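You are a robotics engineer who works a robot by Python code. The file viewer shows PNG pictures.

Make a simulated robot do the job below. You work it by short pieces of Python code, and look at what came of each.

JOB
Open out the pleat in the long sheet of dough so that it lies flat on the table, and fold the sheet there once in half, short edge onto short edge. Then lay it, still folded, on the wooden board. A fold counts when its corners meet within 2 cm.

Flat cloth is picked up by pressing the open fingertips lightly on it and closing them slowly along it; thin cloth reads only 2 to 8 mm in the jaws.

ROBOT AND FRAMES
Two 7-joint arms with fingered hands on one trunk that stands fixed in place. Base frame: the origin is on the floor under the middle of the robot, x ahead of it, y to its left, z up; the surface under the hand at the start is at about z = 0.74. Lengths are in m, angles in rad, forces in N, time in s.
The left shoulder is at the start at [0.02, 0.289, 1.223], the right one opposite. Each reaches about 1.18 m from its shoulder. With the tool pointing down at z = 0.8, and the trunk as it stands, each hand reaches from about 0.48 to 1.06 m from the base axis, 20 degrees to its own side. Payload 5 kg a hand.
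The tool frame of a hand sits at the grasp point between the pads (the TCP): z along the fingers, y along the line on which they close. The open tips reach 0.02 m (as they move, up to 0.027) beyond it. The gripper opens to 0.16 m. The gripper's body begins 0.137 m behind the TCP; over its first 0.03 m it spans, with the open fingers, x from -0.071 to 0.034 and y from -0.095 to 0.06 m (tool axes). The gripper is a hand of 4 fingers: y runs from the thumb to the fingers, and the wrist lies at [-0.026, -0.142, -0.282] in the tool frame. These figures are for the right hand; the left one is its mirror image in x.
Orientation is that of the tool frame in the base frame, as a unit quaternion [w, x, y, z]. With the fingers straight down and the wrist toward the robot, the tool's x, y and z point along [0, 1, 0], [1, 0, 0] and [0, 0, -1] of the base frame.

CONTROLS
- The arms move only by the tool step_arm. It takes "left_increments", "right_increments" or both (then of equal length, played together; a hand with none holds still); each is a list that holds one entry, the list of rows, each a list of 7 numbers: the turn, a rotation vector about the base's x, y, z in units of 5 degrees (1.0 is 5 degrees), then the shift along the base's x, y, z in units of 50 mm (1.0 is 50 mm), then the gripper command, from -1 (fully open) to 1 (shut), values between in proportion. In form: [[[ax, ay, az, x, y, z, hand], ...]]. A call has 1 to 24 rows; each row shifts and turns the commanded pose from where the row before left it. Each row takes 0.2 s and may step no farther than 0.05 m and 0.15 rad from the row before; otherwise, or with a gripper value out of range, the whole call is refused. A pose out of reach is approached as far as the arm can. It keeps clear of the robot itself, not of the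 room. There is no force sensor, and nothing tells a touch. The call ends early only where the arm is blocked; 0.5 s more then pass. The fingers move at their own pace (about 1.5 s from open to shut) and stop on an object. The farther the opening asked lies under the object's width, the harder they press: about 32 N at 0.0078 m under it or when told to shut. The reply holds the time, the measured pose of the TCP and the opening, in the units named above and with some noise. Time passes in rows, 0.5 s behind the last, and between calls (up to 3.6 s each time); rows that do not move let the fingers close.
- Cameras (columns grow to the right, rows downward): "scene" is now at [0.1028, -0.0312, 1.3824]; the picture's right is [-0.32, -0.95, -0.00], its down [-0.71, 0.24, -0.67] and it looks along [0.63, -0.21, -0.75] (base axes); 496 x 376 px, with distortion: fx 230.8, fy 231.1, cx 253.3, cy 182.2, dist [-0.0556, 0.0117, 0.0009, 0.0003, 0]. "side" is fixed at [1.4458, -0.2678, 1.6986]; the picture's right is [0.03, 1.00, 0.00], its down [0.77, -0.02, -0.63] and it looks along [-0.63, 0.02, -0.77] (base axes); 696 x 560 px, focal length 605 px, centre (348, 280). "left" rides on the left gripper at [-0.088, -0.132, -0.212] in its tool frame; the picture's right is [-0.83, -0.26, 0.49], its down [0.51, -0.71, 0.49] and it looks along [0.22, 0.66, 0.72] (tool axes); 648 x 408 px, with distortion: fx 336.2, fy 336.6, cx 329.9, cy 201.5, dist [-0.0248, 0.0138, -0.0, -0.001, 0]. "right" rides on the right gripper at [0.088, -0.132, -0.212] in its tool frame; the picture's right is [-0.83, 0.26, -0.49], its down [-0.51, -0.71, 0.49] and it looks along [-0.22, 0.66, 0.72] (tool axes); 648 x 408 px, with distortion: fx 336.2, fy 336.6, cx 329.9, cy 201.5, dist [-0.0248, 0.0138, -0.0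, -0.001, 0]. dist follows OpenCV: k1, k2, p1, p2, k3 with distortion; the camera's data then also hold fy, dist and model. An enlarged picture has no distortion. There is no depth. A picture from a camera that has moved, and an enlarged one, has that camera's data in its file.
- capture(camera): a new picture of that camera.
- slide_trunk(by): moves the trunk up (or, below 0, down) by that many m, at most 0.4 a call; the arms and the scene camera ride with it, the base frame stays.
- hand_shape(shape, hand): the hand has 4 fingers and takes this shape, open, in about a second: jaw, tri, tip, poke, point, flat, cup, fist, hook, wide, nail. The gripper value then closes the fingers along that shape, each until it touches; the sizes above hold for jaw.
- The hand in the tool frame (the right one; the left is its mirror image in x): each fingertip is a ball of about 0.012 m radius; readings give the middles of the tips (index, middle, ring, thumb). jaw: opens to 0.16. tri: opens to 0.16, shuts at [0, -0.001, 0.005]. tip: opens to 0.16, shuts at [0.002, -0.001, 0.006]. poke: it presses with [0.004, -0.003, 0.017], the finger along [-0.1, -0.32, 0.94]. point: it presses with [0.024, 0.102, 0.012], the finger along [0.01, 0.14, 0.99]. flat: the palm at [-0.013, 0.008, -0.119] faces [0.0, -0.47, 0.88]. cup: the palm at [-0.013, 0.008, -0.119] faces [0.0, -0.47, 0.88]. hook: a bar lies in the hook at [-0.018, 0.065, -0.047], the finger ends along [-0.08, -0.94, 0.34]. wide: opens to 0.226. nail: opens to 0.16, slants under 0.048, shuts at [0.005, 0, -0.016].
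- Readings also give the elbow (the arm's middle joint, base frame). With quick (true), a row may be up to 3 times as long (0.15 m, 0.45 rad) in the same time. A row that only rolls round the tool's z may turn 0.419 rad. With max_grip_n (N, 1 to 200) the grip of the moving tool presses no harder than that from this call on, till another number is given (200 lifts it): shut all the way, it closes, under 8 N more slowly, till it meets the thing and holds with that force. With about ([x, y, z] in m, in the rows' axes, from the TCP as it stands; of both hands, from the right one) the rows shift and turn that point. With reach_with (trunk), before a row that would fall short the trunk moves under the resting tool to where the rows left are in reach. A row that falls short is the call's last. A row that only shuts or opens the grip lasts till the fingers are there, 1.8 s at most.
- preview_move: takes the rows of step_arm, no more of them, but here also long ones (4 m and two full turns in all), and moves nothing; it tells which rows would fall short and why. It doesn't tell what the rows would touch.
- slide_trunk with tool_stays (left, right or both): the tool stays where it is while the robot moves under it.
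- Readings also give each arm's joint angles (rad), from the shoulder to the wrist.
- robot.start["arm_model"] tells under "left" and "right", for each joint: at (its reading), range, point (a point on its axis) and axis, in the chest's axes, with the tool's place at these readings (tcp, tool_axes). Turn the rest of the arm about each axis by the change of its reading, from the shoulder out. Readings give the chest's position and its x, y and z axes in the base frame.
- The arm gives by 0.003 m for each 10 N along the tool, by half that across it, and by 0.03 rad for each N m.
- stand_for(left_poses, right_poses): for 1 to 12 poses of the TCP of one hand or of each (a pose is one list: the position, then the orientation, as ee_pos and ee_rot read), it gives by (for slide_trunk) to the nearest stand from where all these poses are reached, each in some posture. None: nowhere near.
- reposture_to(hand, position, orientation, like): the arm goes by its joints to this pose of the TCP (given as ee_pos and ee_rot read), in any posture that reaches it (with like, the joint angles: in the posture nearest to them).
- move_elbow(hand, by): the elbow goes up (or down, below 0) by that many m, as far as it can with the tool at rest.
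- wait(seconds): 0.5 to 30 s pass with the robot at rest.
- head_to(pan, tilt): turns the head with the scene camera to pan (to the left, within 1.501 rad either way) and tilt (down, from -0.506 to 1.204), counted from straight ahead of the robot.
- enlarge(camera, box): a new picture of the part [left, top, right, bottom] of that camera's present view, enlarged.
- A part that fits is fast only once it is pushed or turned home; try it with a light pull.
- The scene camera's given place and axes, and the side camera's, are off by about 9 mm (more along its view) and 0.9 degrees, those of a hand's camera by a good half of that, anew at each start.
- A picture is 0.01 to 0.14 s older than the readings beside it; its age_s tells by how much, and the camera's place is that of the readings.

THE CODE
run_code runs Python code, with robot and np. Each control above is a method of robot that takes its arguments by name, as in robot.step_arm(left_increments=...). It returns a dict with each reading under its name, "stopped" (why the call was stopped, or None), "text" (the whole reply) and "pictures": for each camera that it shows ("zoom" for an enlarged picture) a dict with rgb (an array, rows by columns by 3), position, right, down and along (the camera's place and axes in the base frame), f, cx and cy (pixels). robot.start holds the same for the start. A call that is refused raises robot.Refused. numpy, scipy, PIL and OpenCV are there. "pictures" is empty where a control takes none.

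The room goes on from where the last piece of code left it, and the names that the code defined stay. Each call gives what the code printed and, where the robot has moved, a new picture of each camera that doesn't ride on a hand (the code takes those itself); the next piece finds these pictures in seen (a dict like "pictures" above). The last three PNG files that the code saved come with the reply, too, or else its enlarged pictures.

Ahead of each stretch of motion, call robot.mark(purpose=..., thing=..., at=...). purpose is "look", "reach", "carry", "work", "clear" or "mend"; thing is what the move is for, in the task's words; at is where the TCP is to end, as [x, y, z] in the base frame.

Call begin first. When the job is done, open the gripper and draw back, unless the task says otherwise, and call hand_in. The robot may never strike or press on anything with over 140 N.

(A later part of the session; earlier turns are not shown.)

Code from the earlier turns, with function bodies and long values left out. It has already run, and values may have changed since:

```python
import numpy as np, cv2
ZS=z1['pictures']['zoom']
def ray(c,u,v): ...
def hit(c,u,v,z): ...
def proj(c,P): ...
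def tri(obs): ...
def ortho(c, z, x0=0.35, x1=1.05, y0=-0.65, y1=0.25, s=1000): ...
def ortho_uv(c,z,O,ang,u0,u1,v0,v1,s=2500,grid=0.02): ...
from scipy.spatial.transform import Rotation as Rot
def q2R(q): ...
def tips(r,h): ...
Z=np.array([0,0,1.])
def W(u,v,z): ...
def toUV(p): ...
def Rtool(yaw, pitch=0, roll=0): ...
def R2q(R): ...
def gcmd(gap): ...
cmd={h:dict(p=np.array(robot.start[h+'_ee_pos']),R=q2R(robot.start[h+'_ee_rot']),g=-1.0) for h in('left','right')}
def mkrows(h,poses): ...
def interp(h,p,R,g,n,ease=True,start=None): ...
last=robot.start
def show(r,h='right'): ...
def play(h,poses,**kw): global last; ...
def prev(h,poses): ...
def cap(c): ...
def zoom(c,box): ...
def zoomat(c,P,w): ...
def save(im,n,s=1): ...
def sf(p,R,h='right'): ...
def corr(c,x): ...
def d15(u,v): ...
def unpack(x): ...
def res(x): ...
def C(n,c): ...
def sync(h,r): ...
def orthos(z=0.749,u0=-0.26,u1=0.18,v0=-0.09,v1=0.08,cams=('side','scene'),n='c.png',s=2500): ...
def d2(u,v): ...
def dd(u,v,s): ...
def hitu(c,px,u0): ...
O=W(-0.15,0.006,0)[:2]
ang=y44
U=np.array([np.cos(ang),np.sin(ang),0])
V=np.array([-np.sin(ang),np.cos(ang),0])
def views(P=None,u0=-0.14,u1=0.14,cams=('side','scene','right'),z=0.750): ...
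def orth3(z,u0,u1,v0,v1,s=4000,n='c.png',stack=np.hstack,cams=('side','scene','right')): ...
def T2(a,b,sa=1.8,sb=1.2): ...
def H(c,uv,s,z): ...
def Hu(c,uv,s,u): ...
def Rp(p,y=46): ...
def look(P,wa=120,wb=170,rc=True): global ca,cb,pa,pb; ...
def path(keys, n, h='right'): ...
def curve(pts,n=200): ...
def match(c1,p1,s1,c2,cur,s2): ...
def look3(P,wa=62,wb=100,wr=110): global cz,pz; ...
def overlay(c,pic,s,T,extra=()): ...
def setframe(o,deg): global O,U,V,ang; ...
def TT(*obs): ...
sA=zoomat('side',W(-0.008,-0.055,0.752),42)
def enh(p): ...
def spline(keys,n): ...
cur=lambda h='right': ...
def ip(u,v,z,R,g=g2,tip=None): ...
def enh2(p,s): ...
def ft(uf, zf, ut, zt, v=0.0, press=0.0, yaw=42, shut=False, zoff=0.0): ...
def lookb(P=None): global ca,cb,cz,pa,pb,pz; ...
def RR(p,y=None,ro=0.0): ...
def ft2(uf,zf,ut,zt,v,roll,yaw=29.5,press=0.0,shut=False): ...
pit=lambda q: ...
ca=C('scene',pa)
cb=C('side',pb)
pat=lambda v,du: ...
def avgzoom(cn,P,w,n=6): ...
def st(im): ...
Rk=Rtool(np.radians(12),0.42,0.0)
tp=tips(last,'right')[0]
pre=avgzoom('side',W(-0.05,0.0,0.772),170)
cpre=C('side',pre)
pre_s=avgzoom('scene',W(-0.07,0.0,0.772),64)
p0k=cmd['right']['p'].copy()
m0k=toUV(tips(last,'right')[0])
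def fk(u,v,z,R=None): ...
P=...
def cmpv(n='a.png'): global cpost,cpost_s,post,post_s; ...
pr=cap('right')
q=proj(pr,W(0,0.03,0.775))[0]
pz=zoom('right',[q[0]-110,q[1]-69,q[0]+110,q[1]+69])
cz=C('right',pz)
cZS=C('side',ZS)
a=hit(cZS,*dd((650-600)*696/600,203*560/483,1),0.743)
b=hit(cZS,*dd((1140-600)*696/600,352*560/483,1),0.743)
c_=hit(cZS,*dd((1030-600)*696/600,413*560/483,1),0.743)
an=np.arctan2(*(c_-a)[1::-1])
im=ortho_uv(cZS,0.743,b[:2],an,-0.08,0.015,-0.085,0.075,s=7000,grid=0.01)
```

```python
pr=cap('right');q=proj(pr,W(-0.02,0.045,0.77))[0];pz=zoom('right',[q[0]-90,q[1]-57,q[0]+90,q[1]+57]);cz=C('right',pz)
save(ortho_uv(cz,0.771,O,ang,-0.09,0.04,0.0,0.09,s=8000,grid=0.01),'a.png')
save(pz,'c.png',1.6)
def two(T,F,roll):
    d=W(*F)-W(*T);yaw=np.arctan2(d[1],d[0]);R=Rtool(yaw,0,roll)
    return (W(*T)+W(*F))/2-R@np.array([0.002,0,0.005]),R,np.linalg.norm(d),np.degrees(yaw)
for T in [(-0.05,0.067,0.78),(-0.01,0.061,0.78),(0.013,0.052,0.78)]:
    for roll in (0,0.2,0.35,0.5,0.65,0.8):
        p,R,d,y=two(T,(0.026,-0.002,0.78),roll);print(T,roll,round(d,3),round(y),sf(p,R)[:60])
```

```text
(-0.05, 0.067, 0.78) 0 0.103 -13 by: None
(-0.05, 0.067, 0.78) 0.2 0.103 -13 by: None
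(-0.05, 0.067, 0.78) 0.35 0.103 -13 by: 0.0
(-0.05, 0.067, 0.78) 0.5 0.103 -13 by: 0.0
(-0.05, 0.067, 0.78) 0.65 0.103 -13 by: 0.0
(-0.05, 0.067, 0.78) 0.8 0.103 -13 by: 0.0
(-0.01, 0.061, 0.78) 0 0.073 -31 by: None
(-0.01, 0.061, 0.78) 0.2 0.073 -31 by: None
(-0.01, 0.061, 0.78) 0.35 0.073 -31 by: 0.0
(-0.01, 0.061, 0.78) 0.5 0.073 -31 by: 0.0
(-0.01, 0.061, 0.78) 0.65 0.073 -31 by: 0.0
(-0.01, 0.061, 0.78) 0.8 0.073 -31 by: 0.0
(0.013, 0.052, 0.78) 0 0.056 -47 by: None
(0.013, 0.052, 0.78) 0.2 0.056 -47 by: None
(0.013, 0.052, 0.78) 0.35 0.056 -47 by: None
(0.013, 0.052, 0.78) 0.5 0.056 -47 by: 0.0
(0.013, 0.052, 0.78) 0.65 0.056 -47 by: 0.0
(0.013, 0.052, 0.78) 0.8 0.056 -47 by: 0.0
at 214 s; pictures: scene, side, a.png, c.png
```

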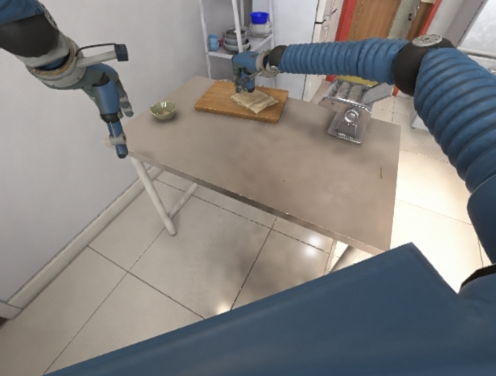

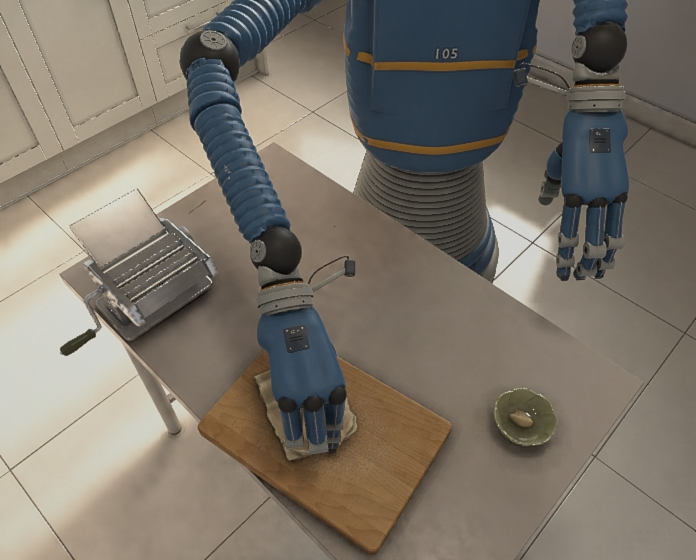

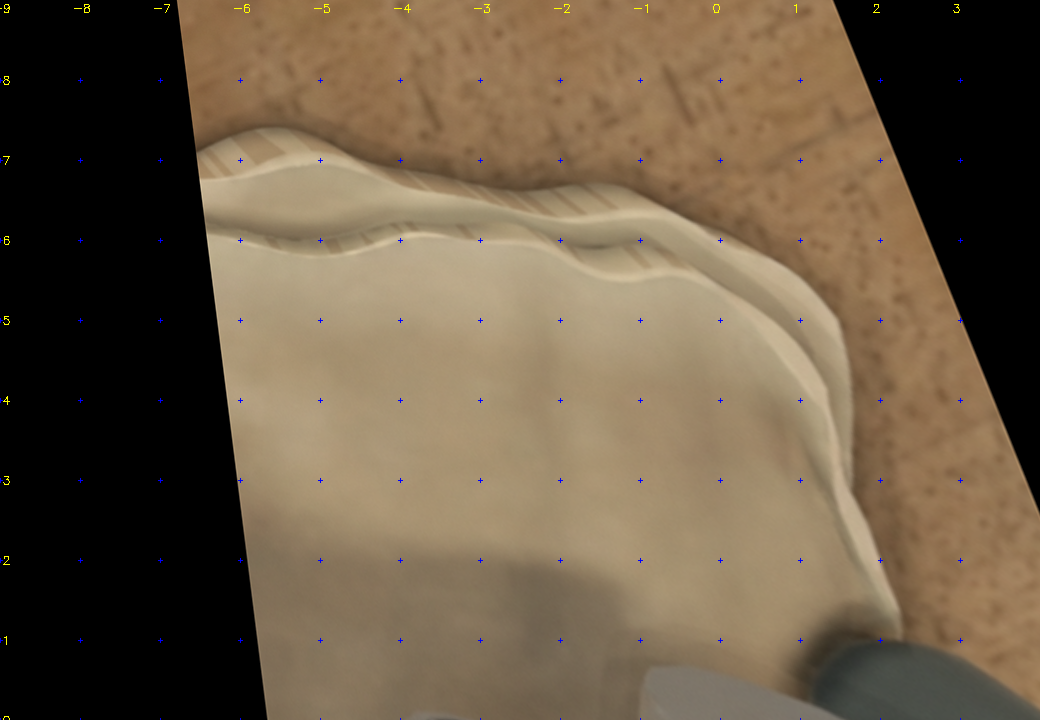

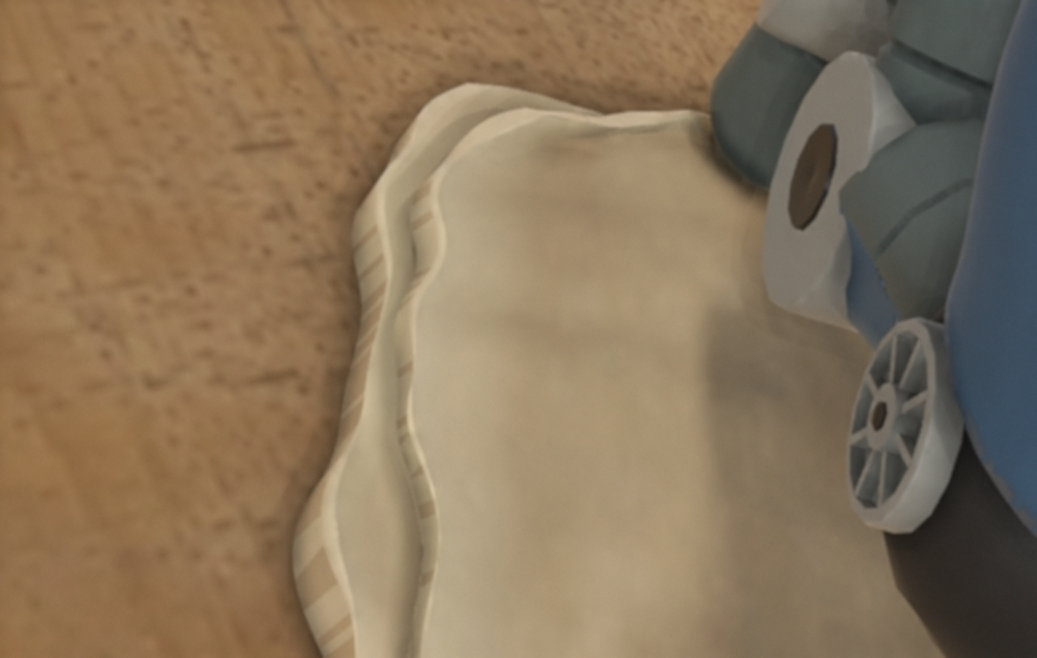

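```python
Tp=np.array([-0.053,0.070,0.78]);Fp=np.array([0.020,0.002,0.78])
p2_,R2_,d2,y2=two(Tp,Fp,0.36);print(d2,y2)
robot.mark(purpose='reach',thing='edges of the two layers of the dough sheet',at=[float(x) for x in p2_])
c0=cur()
P=[(c0[0]+Z*0.005,c0[1],-1.0),(c0[0]+Z*0.013,c0[1],-1.0)]
P+=spline([P[-1],(c0[0]+Z*0.028-0.008*U+0.008*V,Rtool(np.radians(5),0.3,0.1),-1.0),(p2_+Z*0.036,R2_,-1.0)],8)
t=prev('right',P+[(p2_+Z*0.02,R2_,-1.0),(p2_-Z*0.004,R2_,-1.0)])
if 'every row is in reach' in t['text']:
    play('right',P)
    r=robot.hand_shape(shape='tip',hand='right');last=r;show(r)
    look3(W(-0.02,0.02,0.785),wa=80,wb=170,wr=200)
```

```text
0.09976472322419368 -13.469085763146904
every row is in reach
right fingertips at the last pose, as now bent (base frame): [[0.993, -0.265, 0.775], [0.976, -0.31, 0.841], [0.964, -0.339, 0.844], [0.983, -0.282, 0.842]]
t 216.8 stopped None pos uvz [-0.0197  0.0372  0.8182] err [-0.0026  0.003  -0.0018] rot err [0.0009 0.0015 0.0049] gap 0.0001
 tips tool [[0.0049, 0.002, 0.0048], [-0.0154, -0.0055, -0.0742], [-0.0451, -0.0113, -0.0862], [0.0111, -0.0051, -0.0646]]
 tips uvz [[-0.014, 0.0405, 0.8154], [-0.0512, 0.0111, 0.8822], [-0.0772, -0.0085, 0.883], [-0.0318, 0.0315, 0.8826]]
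t 217.7 stopped None pos uvz [-0.0186  0.036   0.818 ] err [-0.001   0.0025 -0.002 ] rot err [0.0009 0.0015 0.0049] gap 0.1463
 tips tool [[-0.0002, 0.087, 0.0056], [-0.0154, -0.0055, -0.0742], [-0.0451, -0.0113, -0.0862], [0.0012, -0.0888, 0.0033]]
 tips uvz [[0.0466, -0.0216, 0.8125], [-0.0501, 0.0098, 0.882], [-0.0761, -0.0098, 0.8828], [-0.0823, 0.0979, 0.8155]]
at 219 s; pictures: scene, side, a.png, b.png, c.png
```

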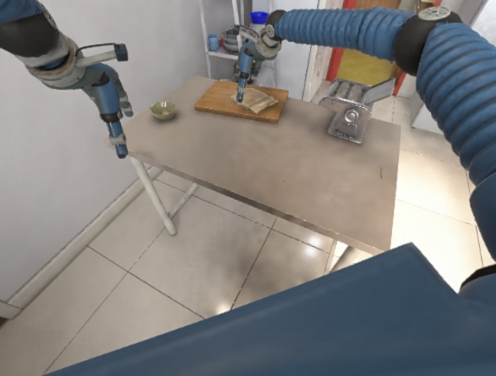

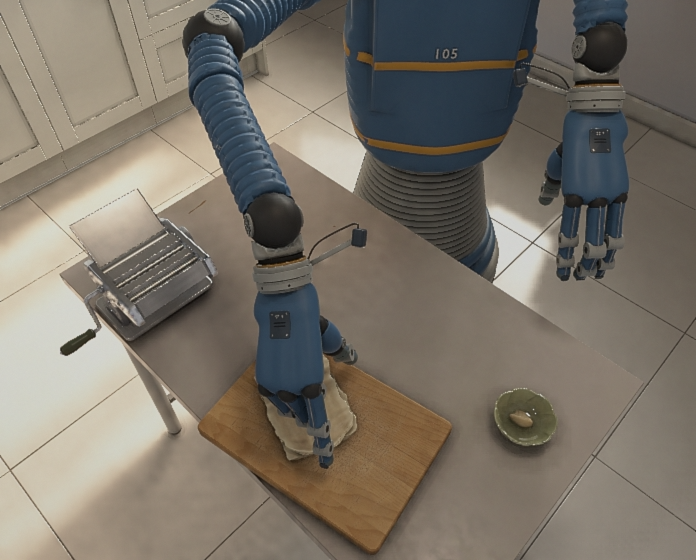

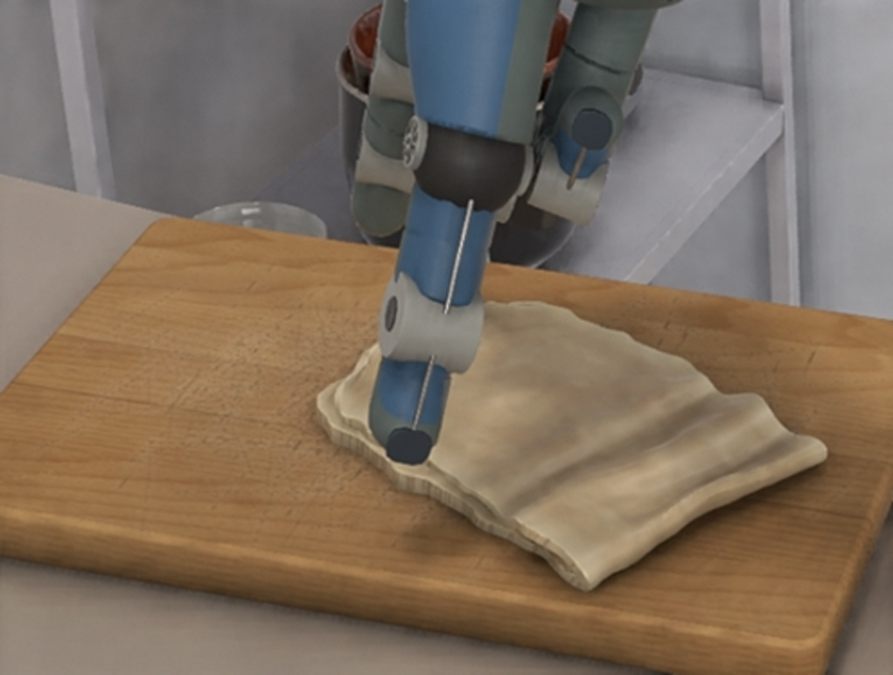

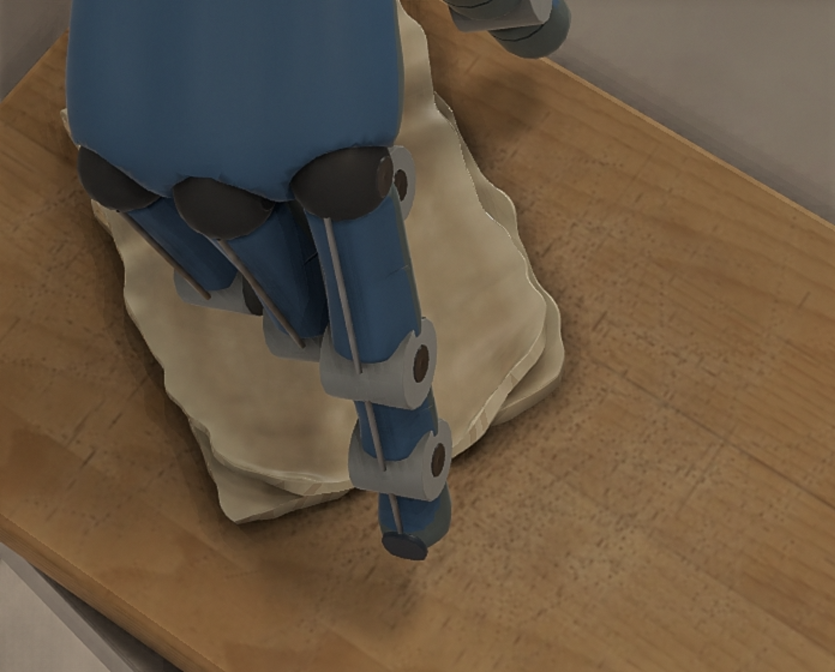

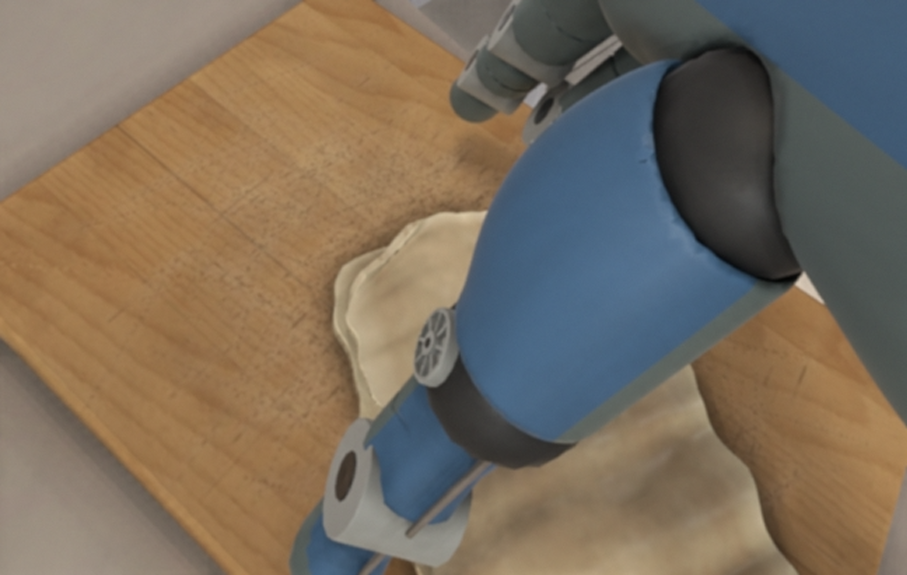

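```python
print('ring knuckle',TT((ca,(570,198),1.8),(cb,(220,285),1.2)))
print('thumb ball cams',TT((ca,(403,425),1.8),(cb,(532,25),1.2)),'index',TT((cb,(415,520),1.2),(cz,(472,100),1.4)))
pr=cap('right');q=proj(pr,W(0.0,0.035,0.77))[0];pz=zoom('right',[q[0]-80,q[1]-50,q[0]+80,q[1]+50]);cz=C('right',pz)
post=avgzoom('side',W(-0.03,0.0,0.772),140,3);cpost=C('side',post)
A=ortho_uv(cz,0.772,O,ang,-0.07,0.05,-0.09,0.09,s=5500,grid=0.01);B=ortho_uv(cpost,0.772,O,ang,-0.07,0.05,-0.09,0.09,s=5500,grid=0.01)
save(np.hstack([A,B]),'a.png');save(pz,'c.png',1.5)
pre=post;cpre=cpost
```

```text
ring knuckle (array([-0.0396, -0.0425,  0.8374]), [0.0031, 0.0031])
thumb ball cams (array([-0.0834,  0.0992,  0.8164]), [0.0016, 0.0016]) index (array([ 0.048 , -0.025 ,  0.8103]), [0.0, 0.0])
at 221 s; pictures: a.png, c.png
```

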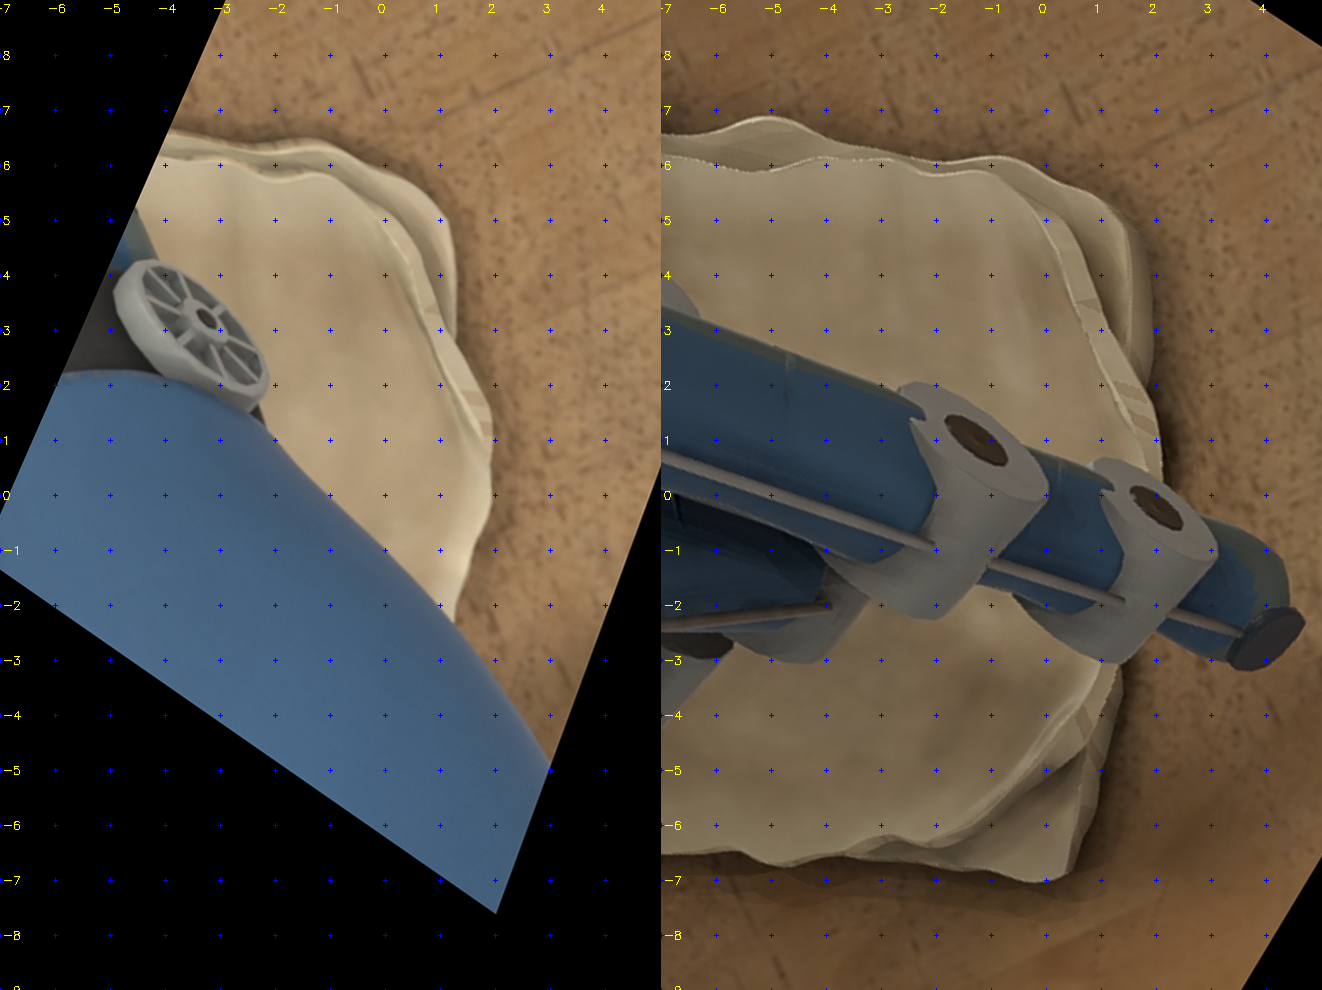

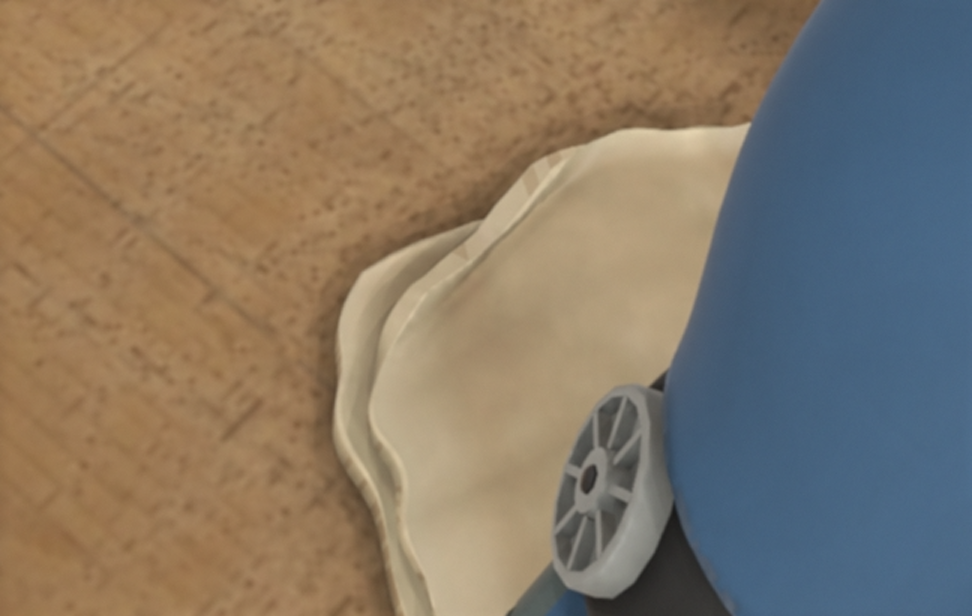

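```python
B2=np.array([-0.001,0.0025,-0.002])  # base-frame measured-commanded
def pose2(T,F,ti,tt,roll=0.36):
    T3,F3=W(*T),W(*F);d=F3-T3
    def res(x):
        R=Rtool(x[0],x[1],roll);e=R@(ti-tt);return [np.arctan2(e[1],e[0])-np.arctan2(d[1],d[0]),e[2]-d[2]]
    from scipy.optimize import fsolve
    x=fsolve(res,[np.arctan2(d[1],d[0]),0.0]);R=Rtool(x[0],x[1],roll)
    return (T3+F3)/2-R@((ti+tt)/2)-B2,R
ti=np.array([0.002,0.048,0.006]);tt=np.array([0.0005,-0.049,0.0045])
Tm=np.array([-0.051,0.069,0.793]);Fm=np.array([0.019,0.0017,0.793])
p_,R_=pose2(Tm,Fm,ti,tt);gA=gcmd(0.072)
c0=cur()
P=[(c0[0]+(p_-c0[0])*s,interp((c0[0],c0[1],0),(p_,R_,0),10)[min(9,int(s*10))][1] if False else Rot.from_rotvec(Rot.from_matrix(R_@c0[1].T).as_rotvec()*s).as_matrix()@c0[1],g) for s,g in [(0.12,-0.7),(0.32,-0.43),(0.56,-0.16),(0.8,gA),(0.95,gA),(1.0,gA)]]
play('right',P)
look3(W(-0.02,0.035,0.78),wa=50,wb=130,wr=130)
```

```text
t 225.2 stopped None pos uvz [-0.0189  0.0337  0.7969] err [-0.0023  0.0026 -0.0026] rot err [-0.0005 -0.0031  0.0047] gap 0.072
 tips tool [[0.0005, 0.0468, 0.0065], [-0.0154, -0.0055, -0.0742], [-0.044, -0.0113, -0.0865], [-0.0005, -0.0521, 0.0059]]
 tips uvz [[0.0163, 0.0026, 0.7916], [-0.0519, 0.0093, 0.8608], [-0.0779, -0.0087, 0.8622], [-0.0547, 0.0714, 0.7906]]
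at 225 s; pictures: scene, side, a.png, b.png, c.png
```

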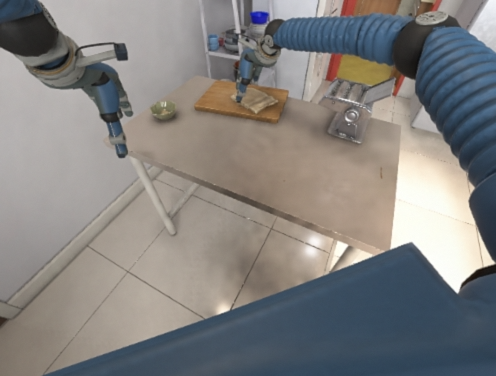

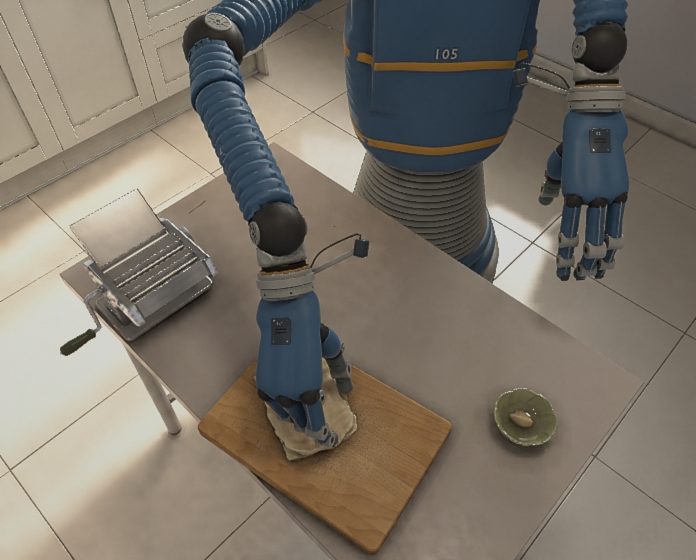

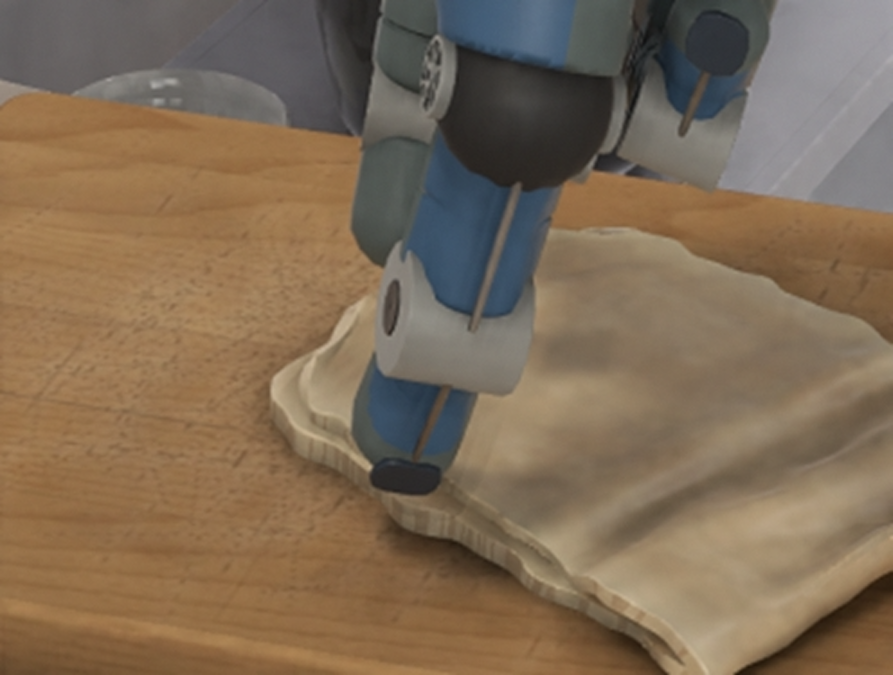

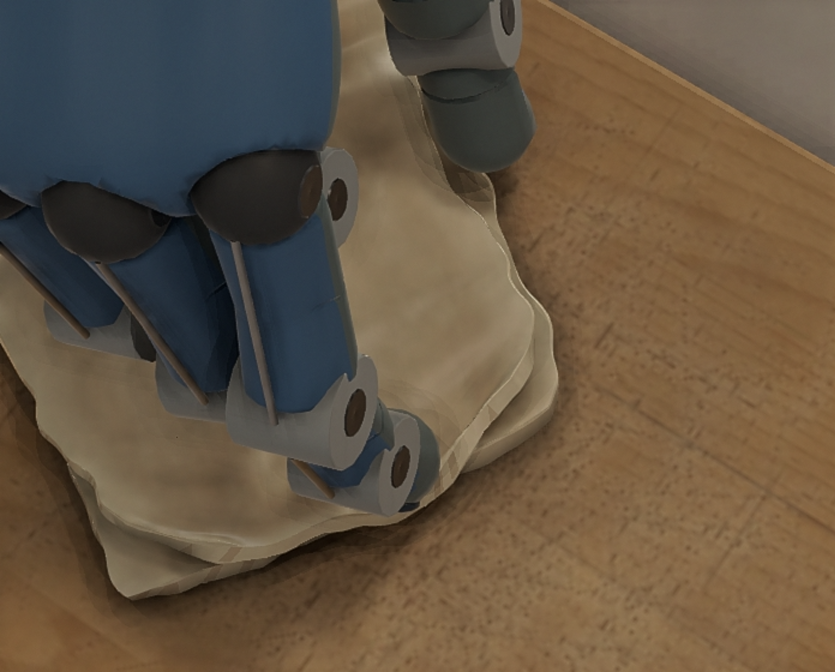

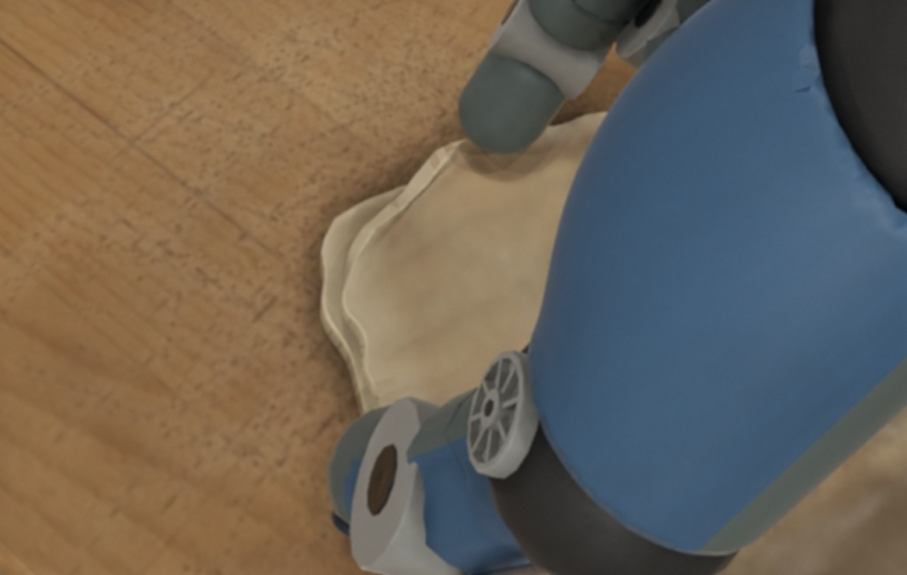

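```python
print('thumb',TT((ca,(402,428),1.8),(cb,(487,125),1.2)))
print('index',TT((ca,(394,226),1.8),(cb,(395,455),1.2)),TT((cz,(502,110),1.4),(cb,(395,455),1.2)))
print('nail',TT((ca,(376,484),1.8),(cz,(336,520),1.4)))
print('bump',TT((ca,(412,507),1.8),(cb,(492,185),1.2)))
tp=tips(last,'right')
for c,s in ((ca,1.8),(cb,1.2),(cz,1.4)): print(proj(c,tp[0])[0]*s, proj(c,tp[3])[0]*s)
pre=avgzoom('side',W(-0.05,0.0,0.772),170,3);cpre=C('side',pre);pre_s=avgzoom('scene',W(-0.07,0.0,0.772),64,3)
```

```text
thumb (array([-0.053 ,  0.072 ,  0.7933]), [0.0016, 0.0016])
index (array([0.0156, 0.0041, 0.7944]), [0.0017, 0.0017]) (array([0.0133, 0.0026, 0.7929]), [0.0008, 0.0008])
nail (array([-0.057 ,  0.0847,  0.7857]), [0.002, 0.002])
bump (array([-0.0492,  0.069 ,  0.7701]), [0.0004, 0.0004])
[402.5078 232.2189] [415.4001 438.8115]
[398.006  466.5516] [487.7785 127.6511]
[491.836  103.2483] [381.6984 469.6995]
at 225 s; pictures: 1627_zoom.png, 1629_zoom.png, 1631_zoom.png
```

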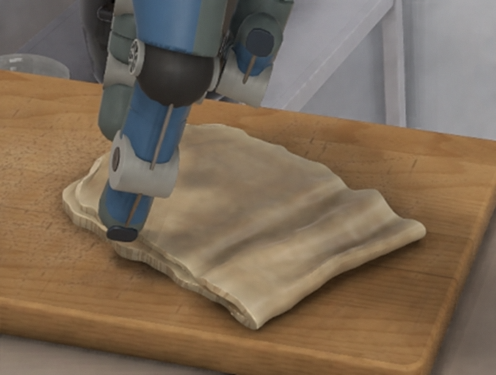

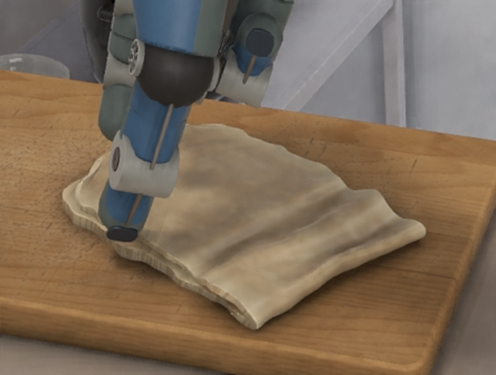

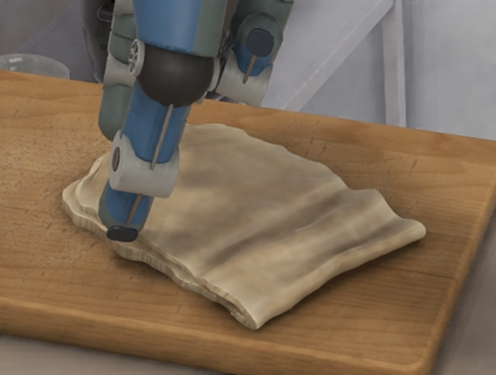

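```python
c0=cur();ctr=(tips(last,'right')[0]+tips(last,'right')[3])/2
Rn=Rot.from_euler('z',0.015).as_matrix()@c0[1]@Rot.from_euler('x',0.008).as_matrix()
loc=np.array([0,-0.0026,0.0062]);base=c0[0]+c0[1]@loc
def tk2(du,dv,dz,g): return (base+du*U+dv*V+dz*Z-Rn@loc,Rn,g)
robot.mark(purpose='work',thing='upper layer of the folded dough sheet',at=[float(x) for x in tk2(0.0035,-0.0028,-0.0145,gA)[0]])
play('right',[tk2(0.002,-0.0017,-0.003,gA),tk2(0.0035,-0.0028,-0.0075,gA),tk2(0.0035,-0.0028,-0.0115,gA),tk2(0.0035,-0.0028,-0.0145,gA)])
tz=toUV(tips(last,'right'))
if abs(tz[0][2]-tz[3][2])<0.002 and max(tz[0][2],tz[3][2])<0.782:
    gB=gcmd(0.0775)
    play('right',[tk2(0.0035,-0.0028,-0.0145,gB)])
cmpv()
pr=cap('right');q=proj(pr,W(0,0.03,0.775))[0];pz=zoom('right',[q[0]-110,q[1]-69,q[0]+110,q[1]+69]);cz=C('right',pz);save(pz,'c.png',1.4)
```

```text
t 226.5 stopped None pos uvz [-0.013   0.0305  0.7844] err [-0.0001  0.0035 -0.0006] rot err [0.0016 0.0029 0.0069] gap 0.0698
 tips tool [[0.0005, 0.0468, 0.0065], [-0.0154, -0.0055, -0.0742], [-0.0448, -0.0102, -0.0867], [0.0004, -0.0492, 0.0051]]
 tips uvz [[0.0228, 0.0003, 0.7784], [-0.0449, 0.0049, 0.8484], [-0.0703, -0.015, 0.8497], [-0.0471, 0.066, 0.7799]]
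t 227.4 stopped None pos uvz [-0.0128  0.0298  0.7852] err [0.0004 0.0029 0.0002] rot err [0.0035 0.0048 0.0028] gap 0.077
 tips tool [[0.0005, 0.0515, 0.0054], [-0.0156, -0.0064, -0.0727], [-0.0448, -0.0102, -0.0867], [0.0002, -0.0519, 0.0037]]
 tips uvz [[0.026, -0.0042, 0.7801], [-0.0452, 0.0049, 0.8477], [-0.0703, -0.0157, 0.8504], [-0.0492, 0.0668, 0.782]]
at 227 s; pictures: scene, side, a.png, b.png, c.png
```

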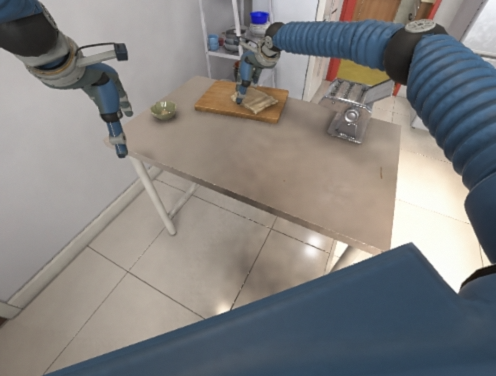

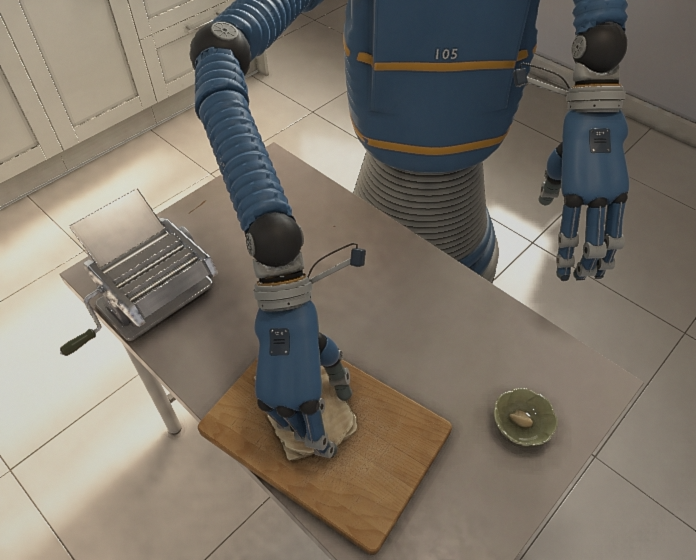

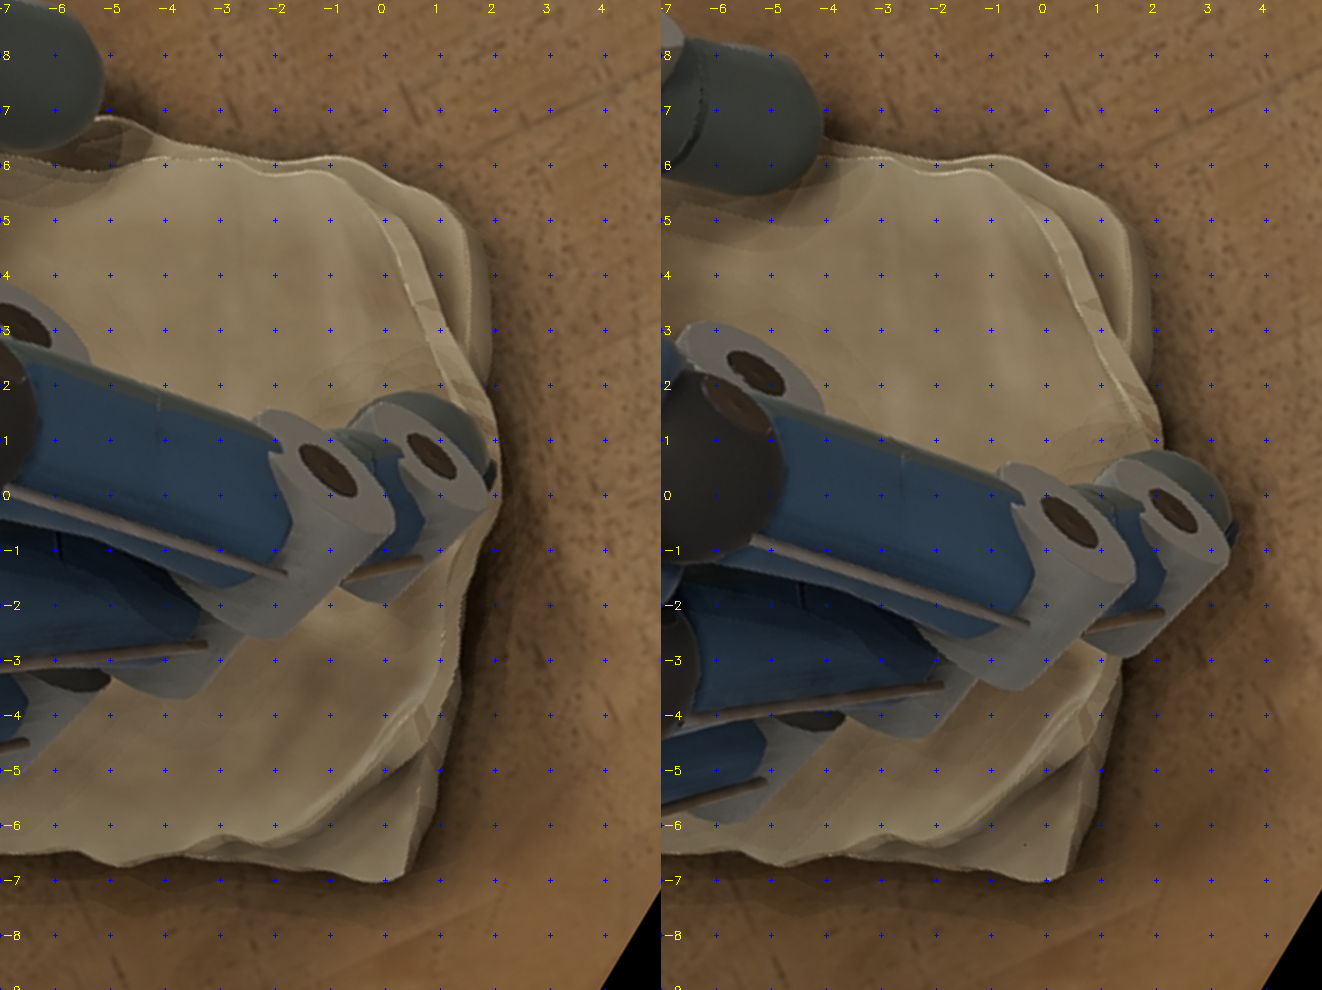

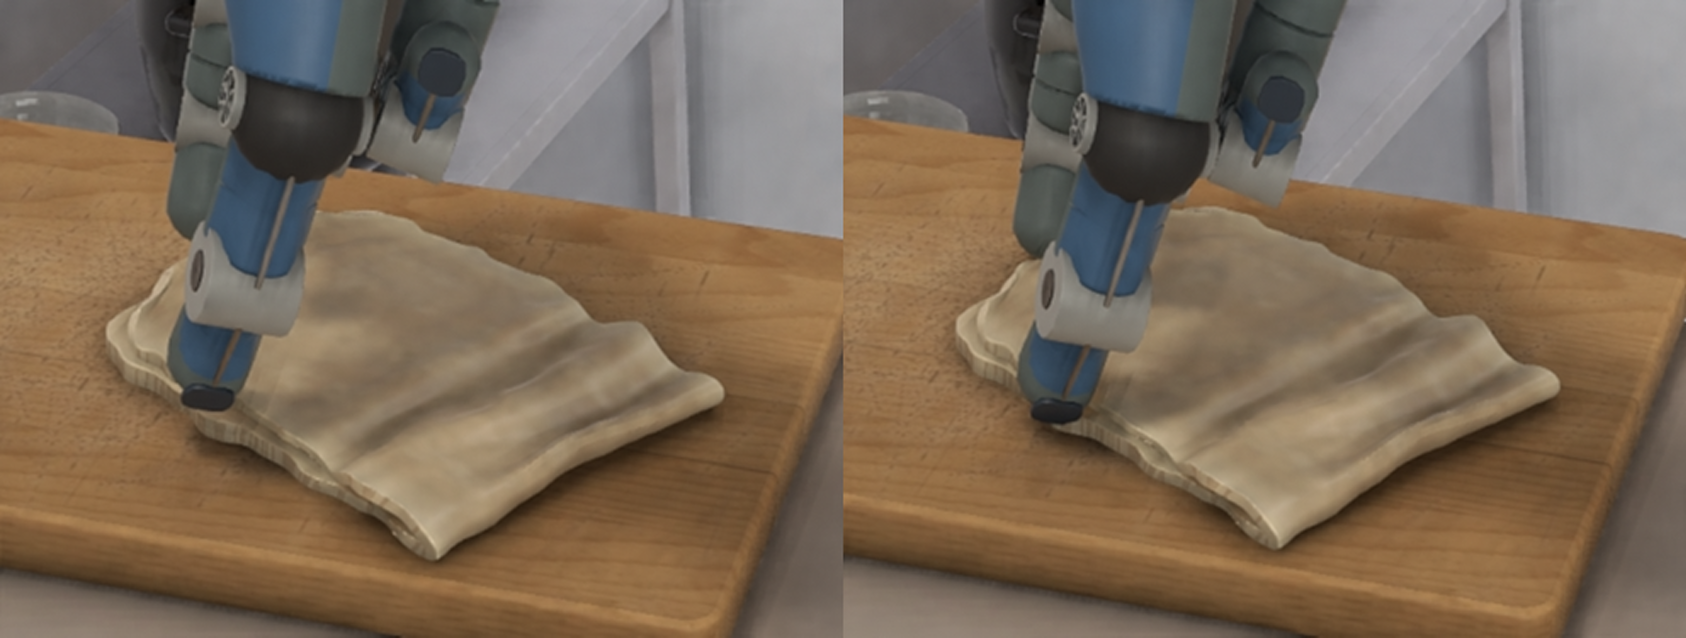

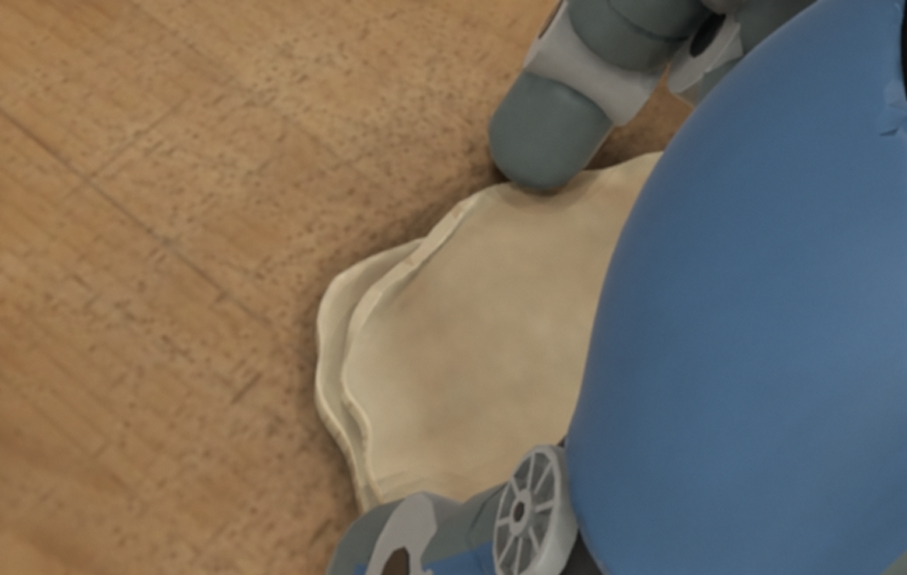

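```python
tp=tips(last,'right')
pr=cap('right');q=proj(pr,W(0.018,0.003,0.772))[0];pz=zoom('right',[q[0]-45,q[1]-28,q[0]+45,q[1]+28]);cz=C('right',pz);save(st(pz['rgb']),'c.png',1.6)
pa=avgzoom('scene',W(-0.045,0.06,0.775),24,4);ca=C('scene',pa);save(st(pa['rgb']),'a.png',1.8)
pb=avgzoom('side',W(-0.045,0.06,0.775),50,4);cb=C('side',pb);save(st(pb['rgb']),'b.png',1.2)
for P_ in [tp[0],W(0.021,0.002,0.777),W(0.021,0.002,0.771),W(0.019,-0.008,0.775)]: print(proj(cz,P_)[0]*1.6)
r=robot.capture(camera='right');print([k for k in r])
```

```text
[541.2185 186.7972]
[498.0311 280.1705]
[484.1971 321.4311]
[611.19   274.5312]
['stopped', 'text', 'taken', 'pictures']
at 227 s; pictures: c.png, a.png, b.png
```

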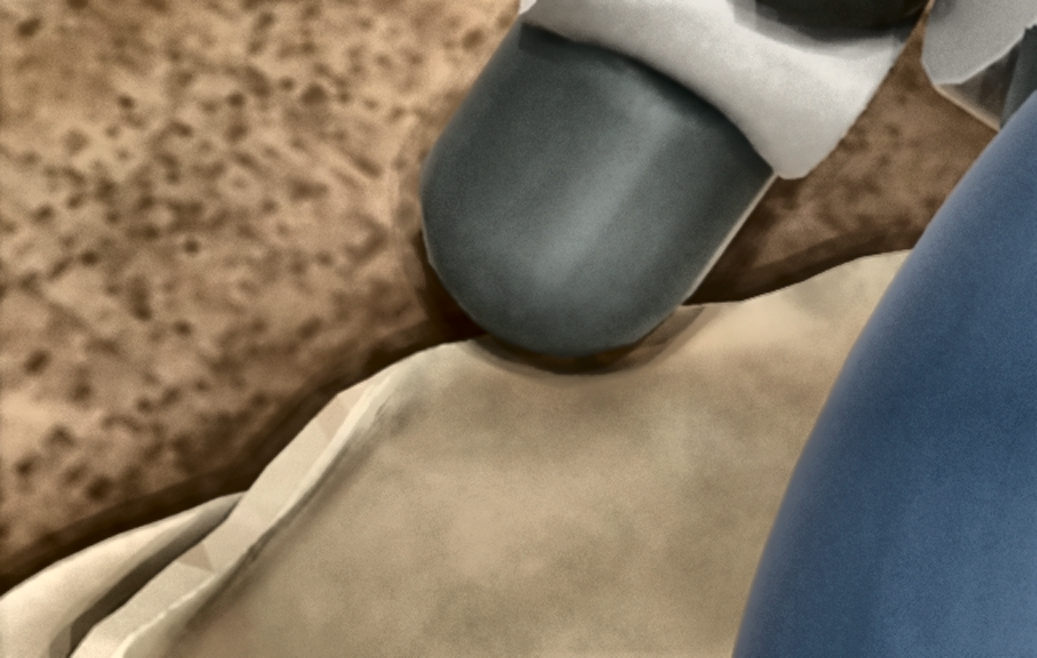

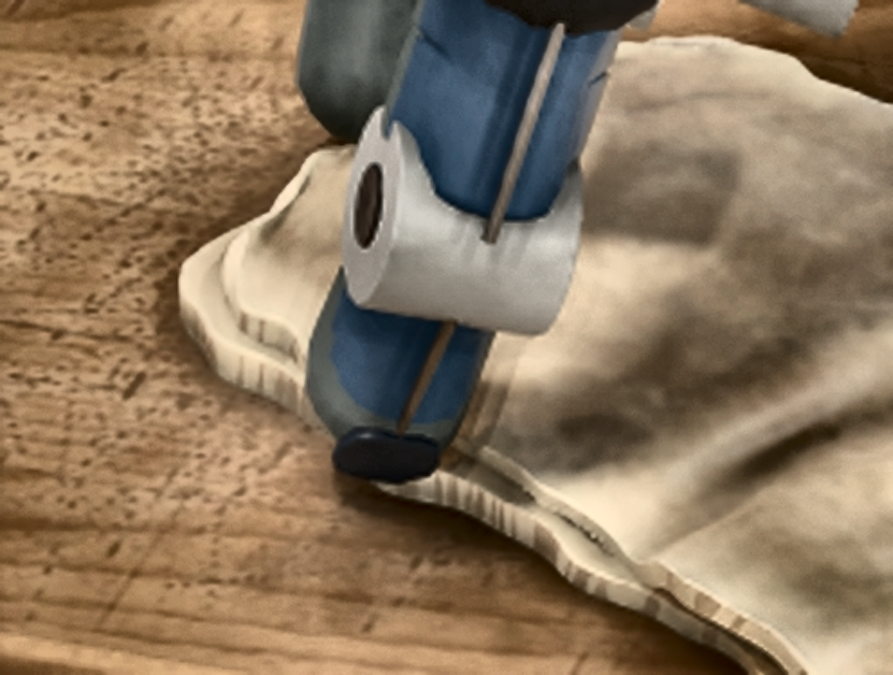

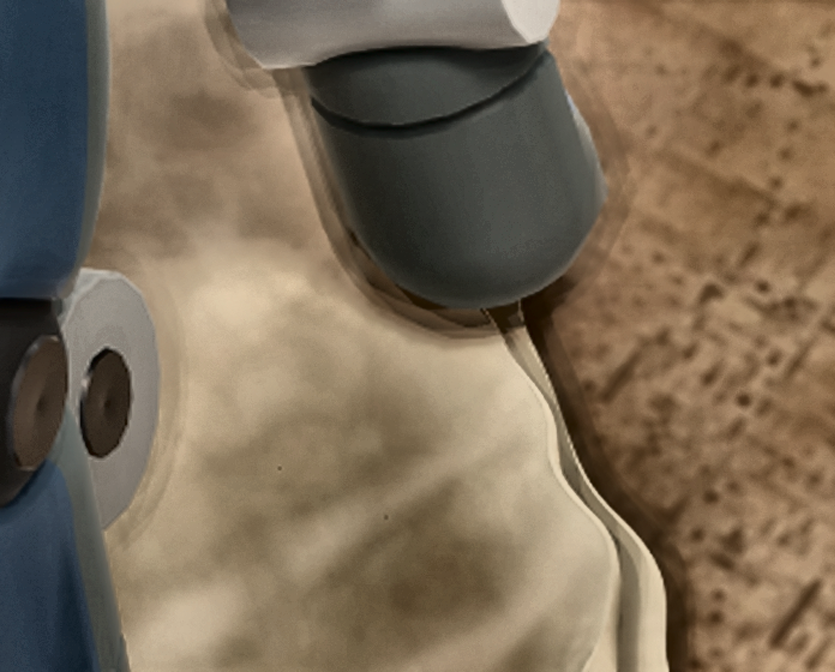

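```python
robot.mark(purpose='mend',thing='upper layer of the folded dough sheet',at=[float(x) for x in tk2(-0.0008,0.0005,-0.0145,gA)[0]])
gC=gcmd(0.0665)
play('right',[tk2(0.0035,-0.0028,-0.0085,gB),tk2(0.003,-0.0024,-0.002,gB),tk2(0.0005,-0.0005,-0.001,gC),tk2(-0.0005,0.0003,-0.002,gC)])
look3(W(-0.015,0.035,0.78),wa=44,wb=110,wr=90)
```

```text
t 229.0 stopped None pos uvz [-0.0187  0.032   0.7959] err [-0.0008  0.0012 -0.0016] rot err [0.0028 0.0019 0.0039] gap 0.0632
 tips tool [[0.0001, 0.0449, 0.0067], [-0.0155, -0.0059, -0.0745], [-0.0448, -0.0102, -0.0867], [0.0003, -0.0462, 0.0039]]
 tips uvz [[0.0154, 0.0027, 0.7896], [-0.0512, 0.0065, 0.8601], [-0.0763, -0.0135, 0.8611], [-0.0509, 0.0651, 0.7924]]
at 229 s; pictures: scene, side, a.png, b.png, c.png
```

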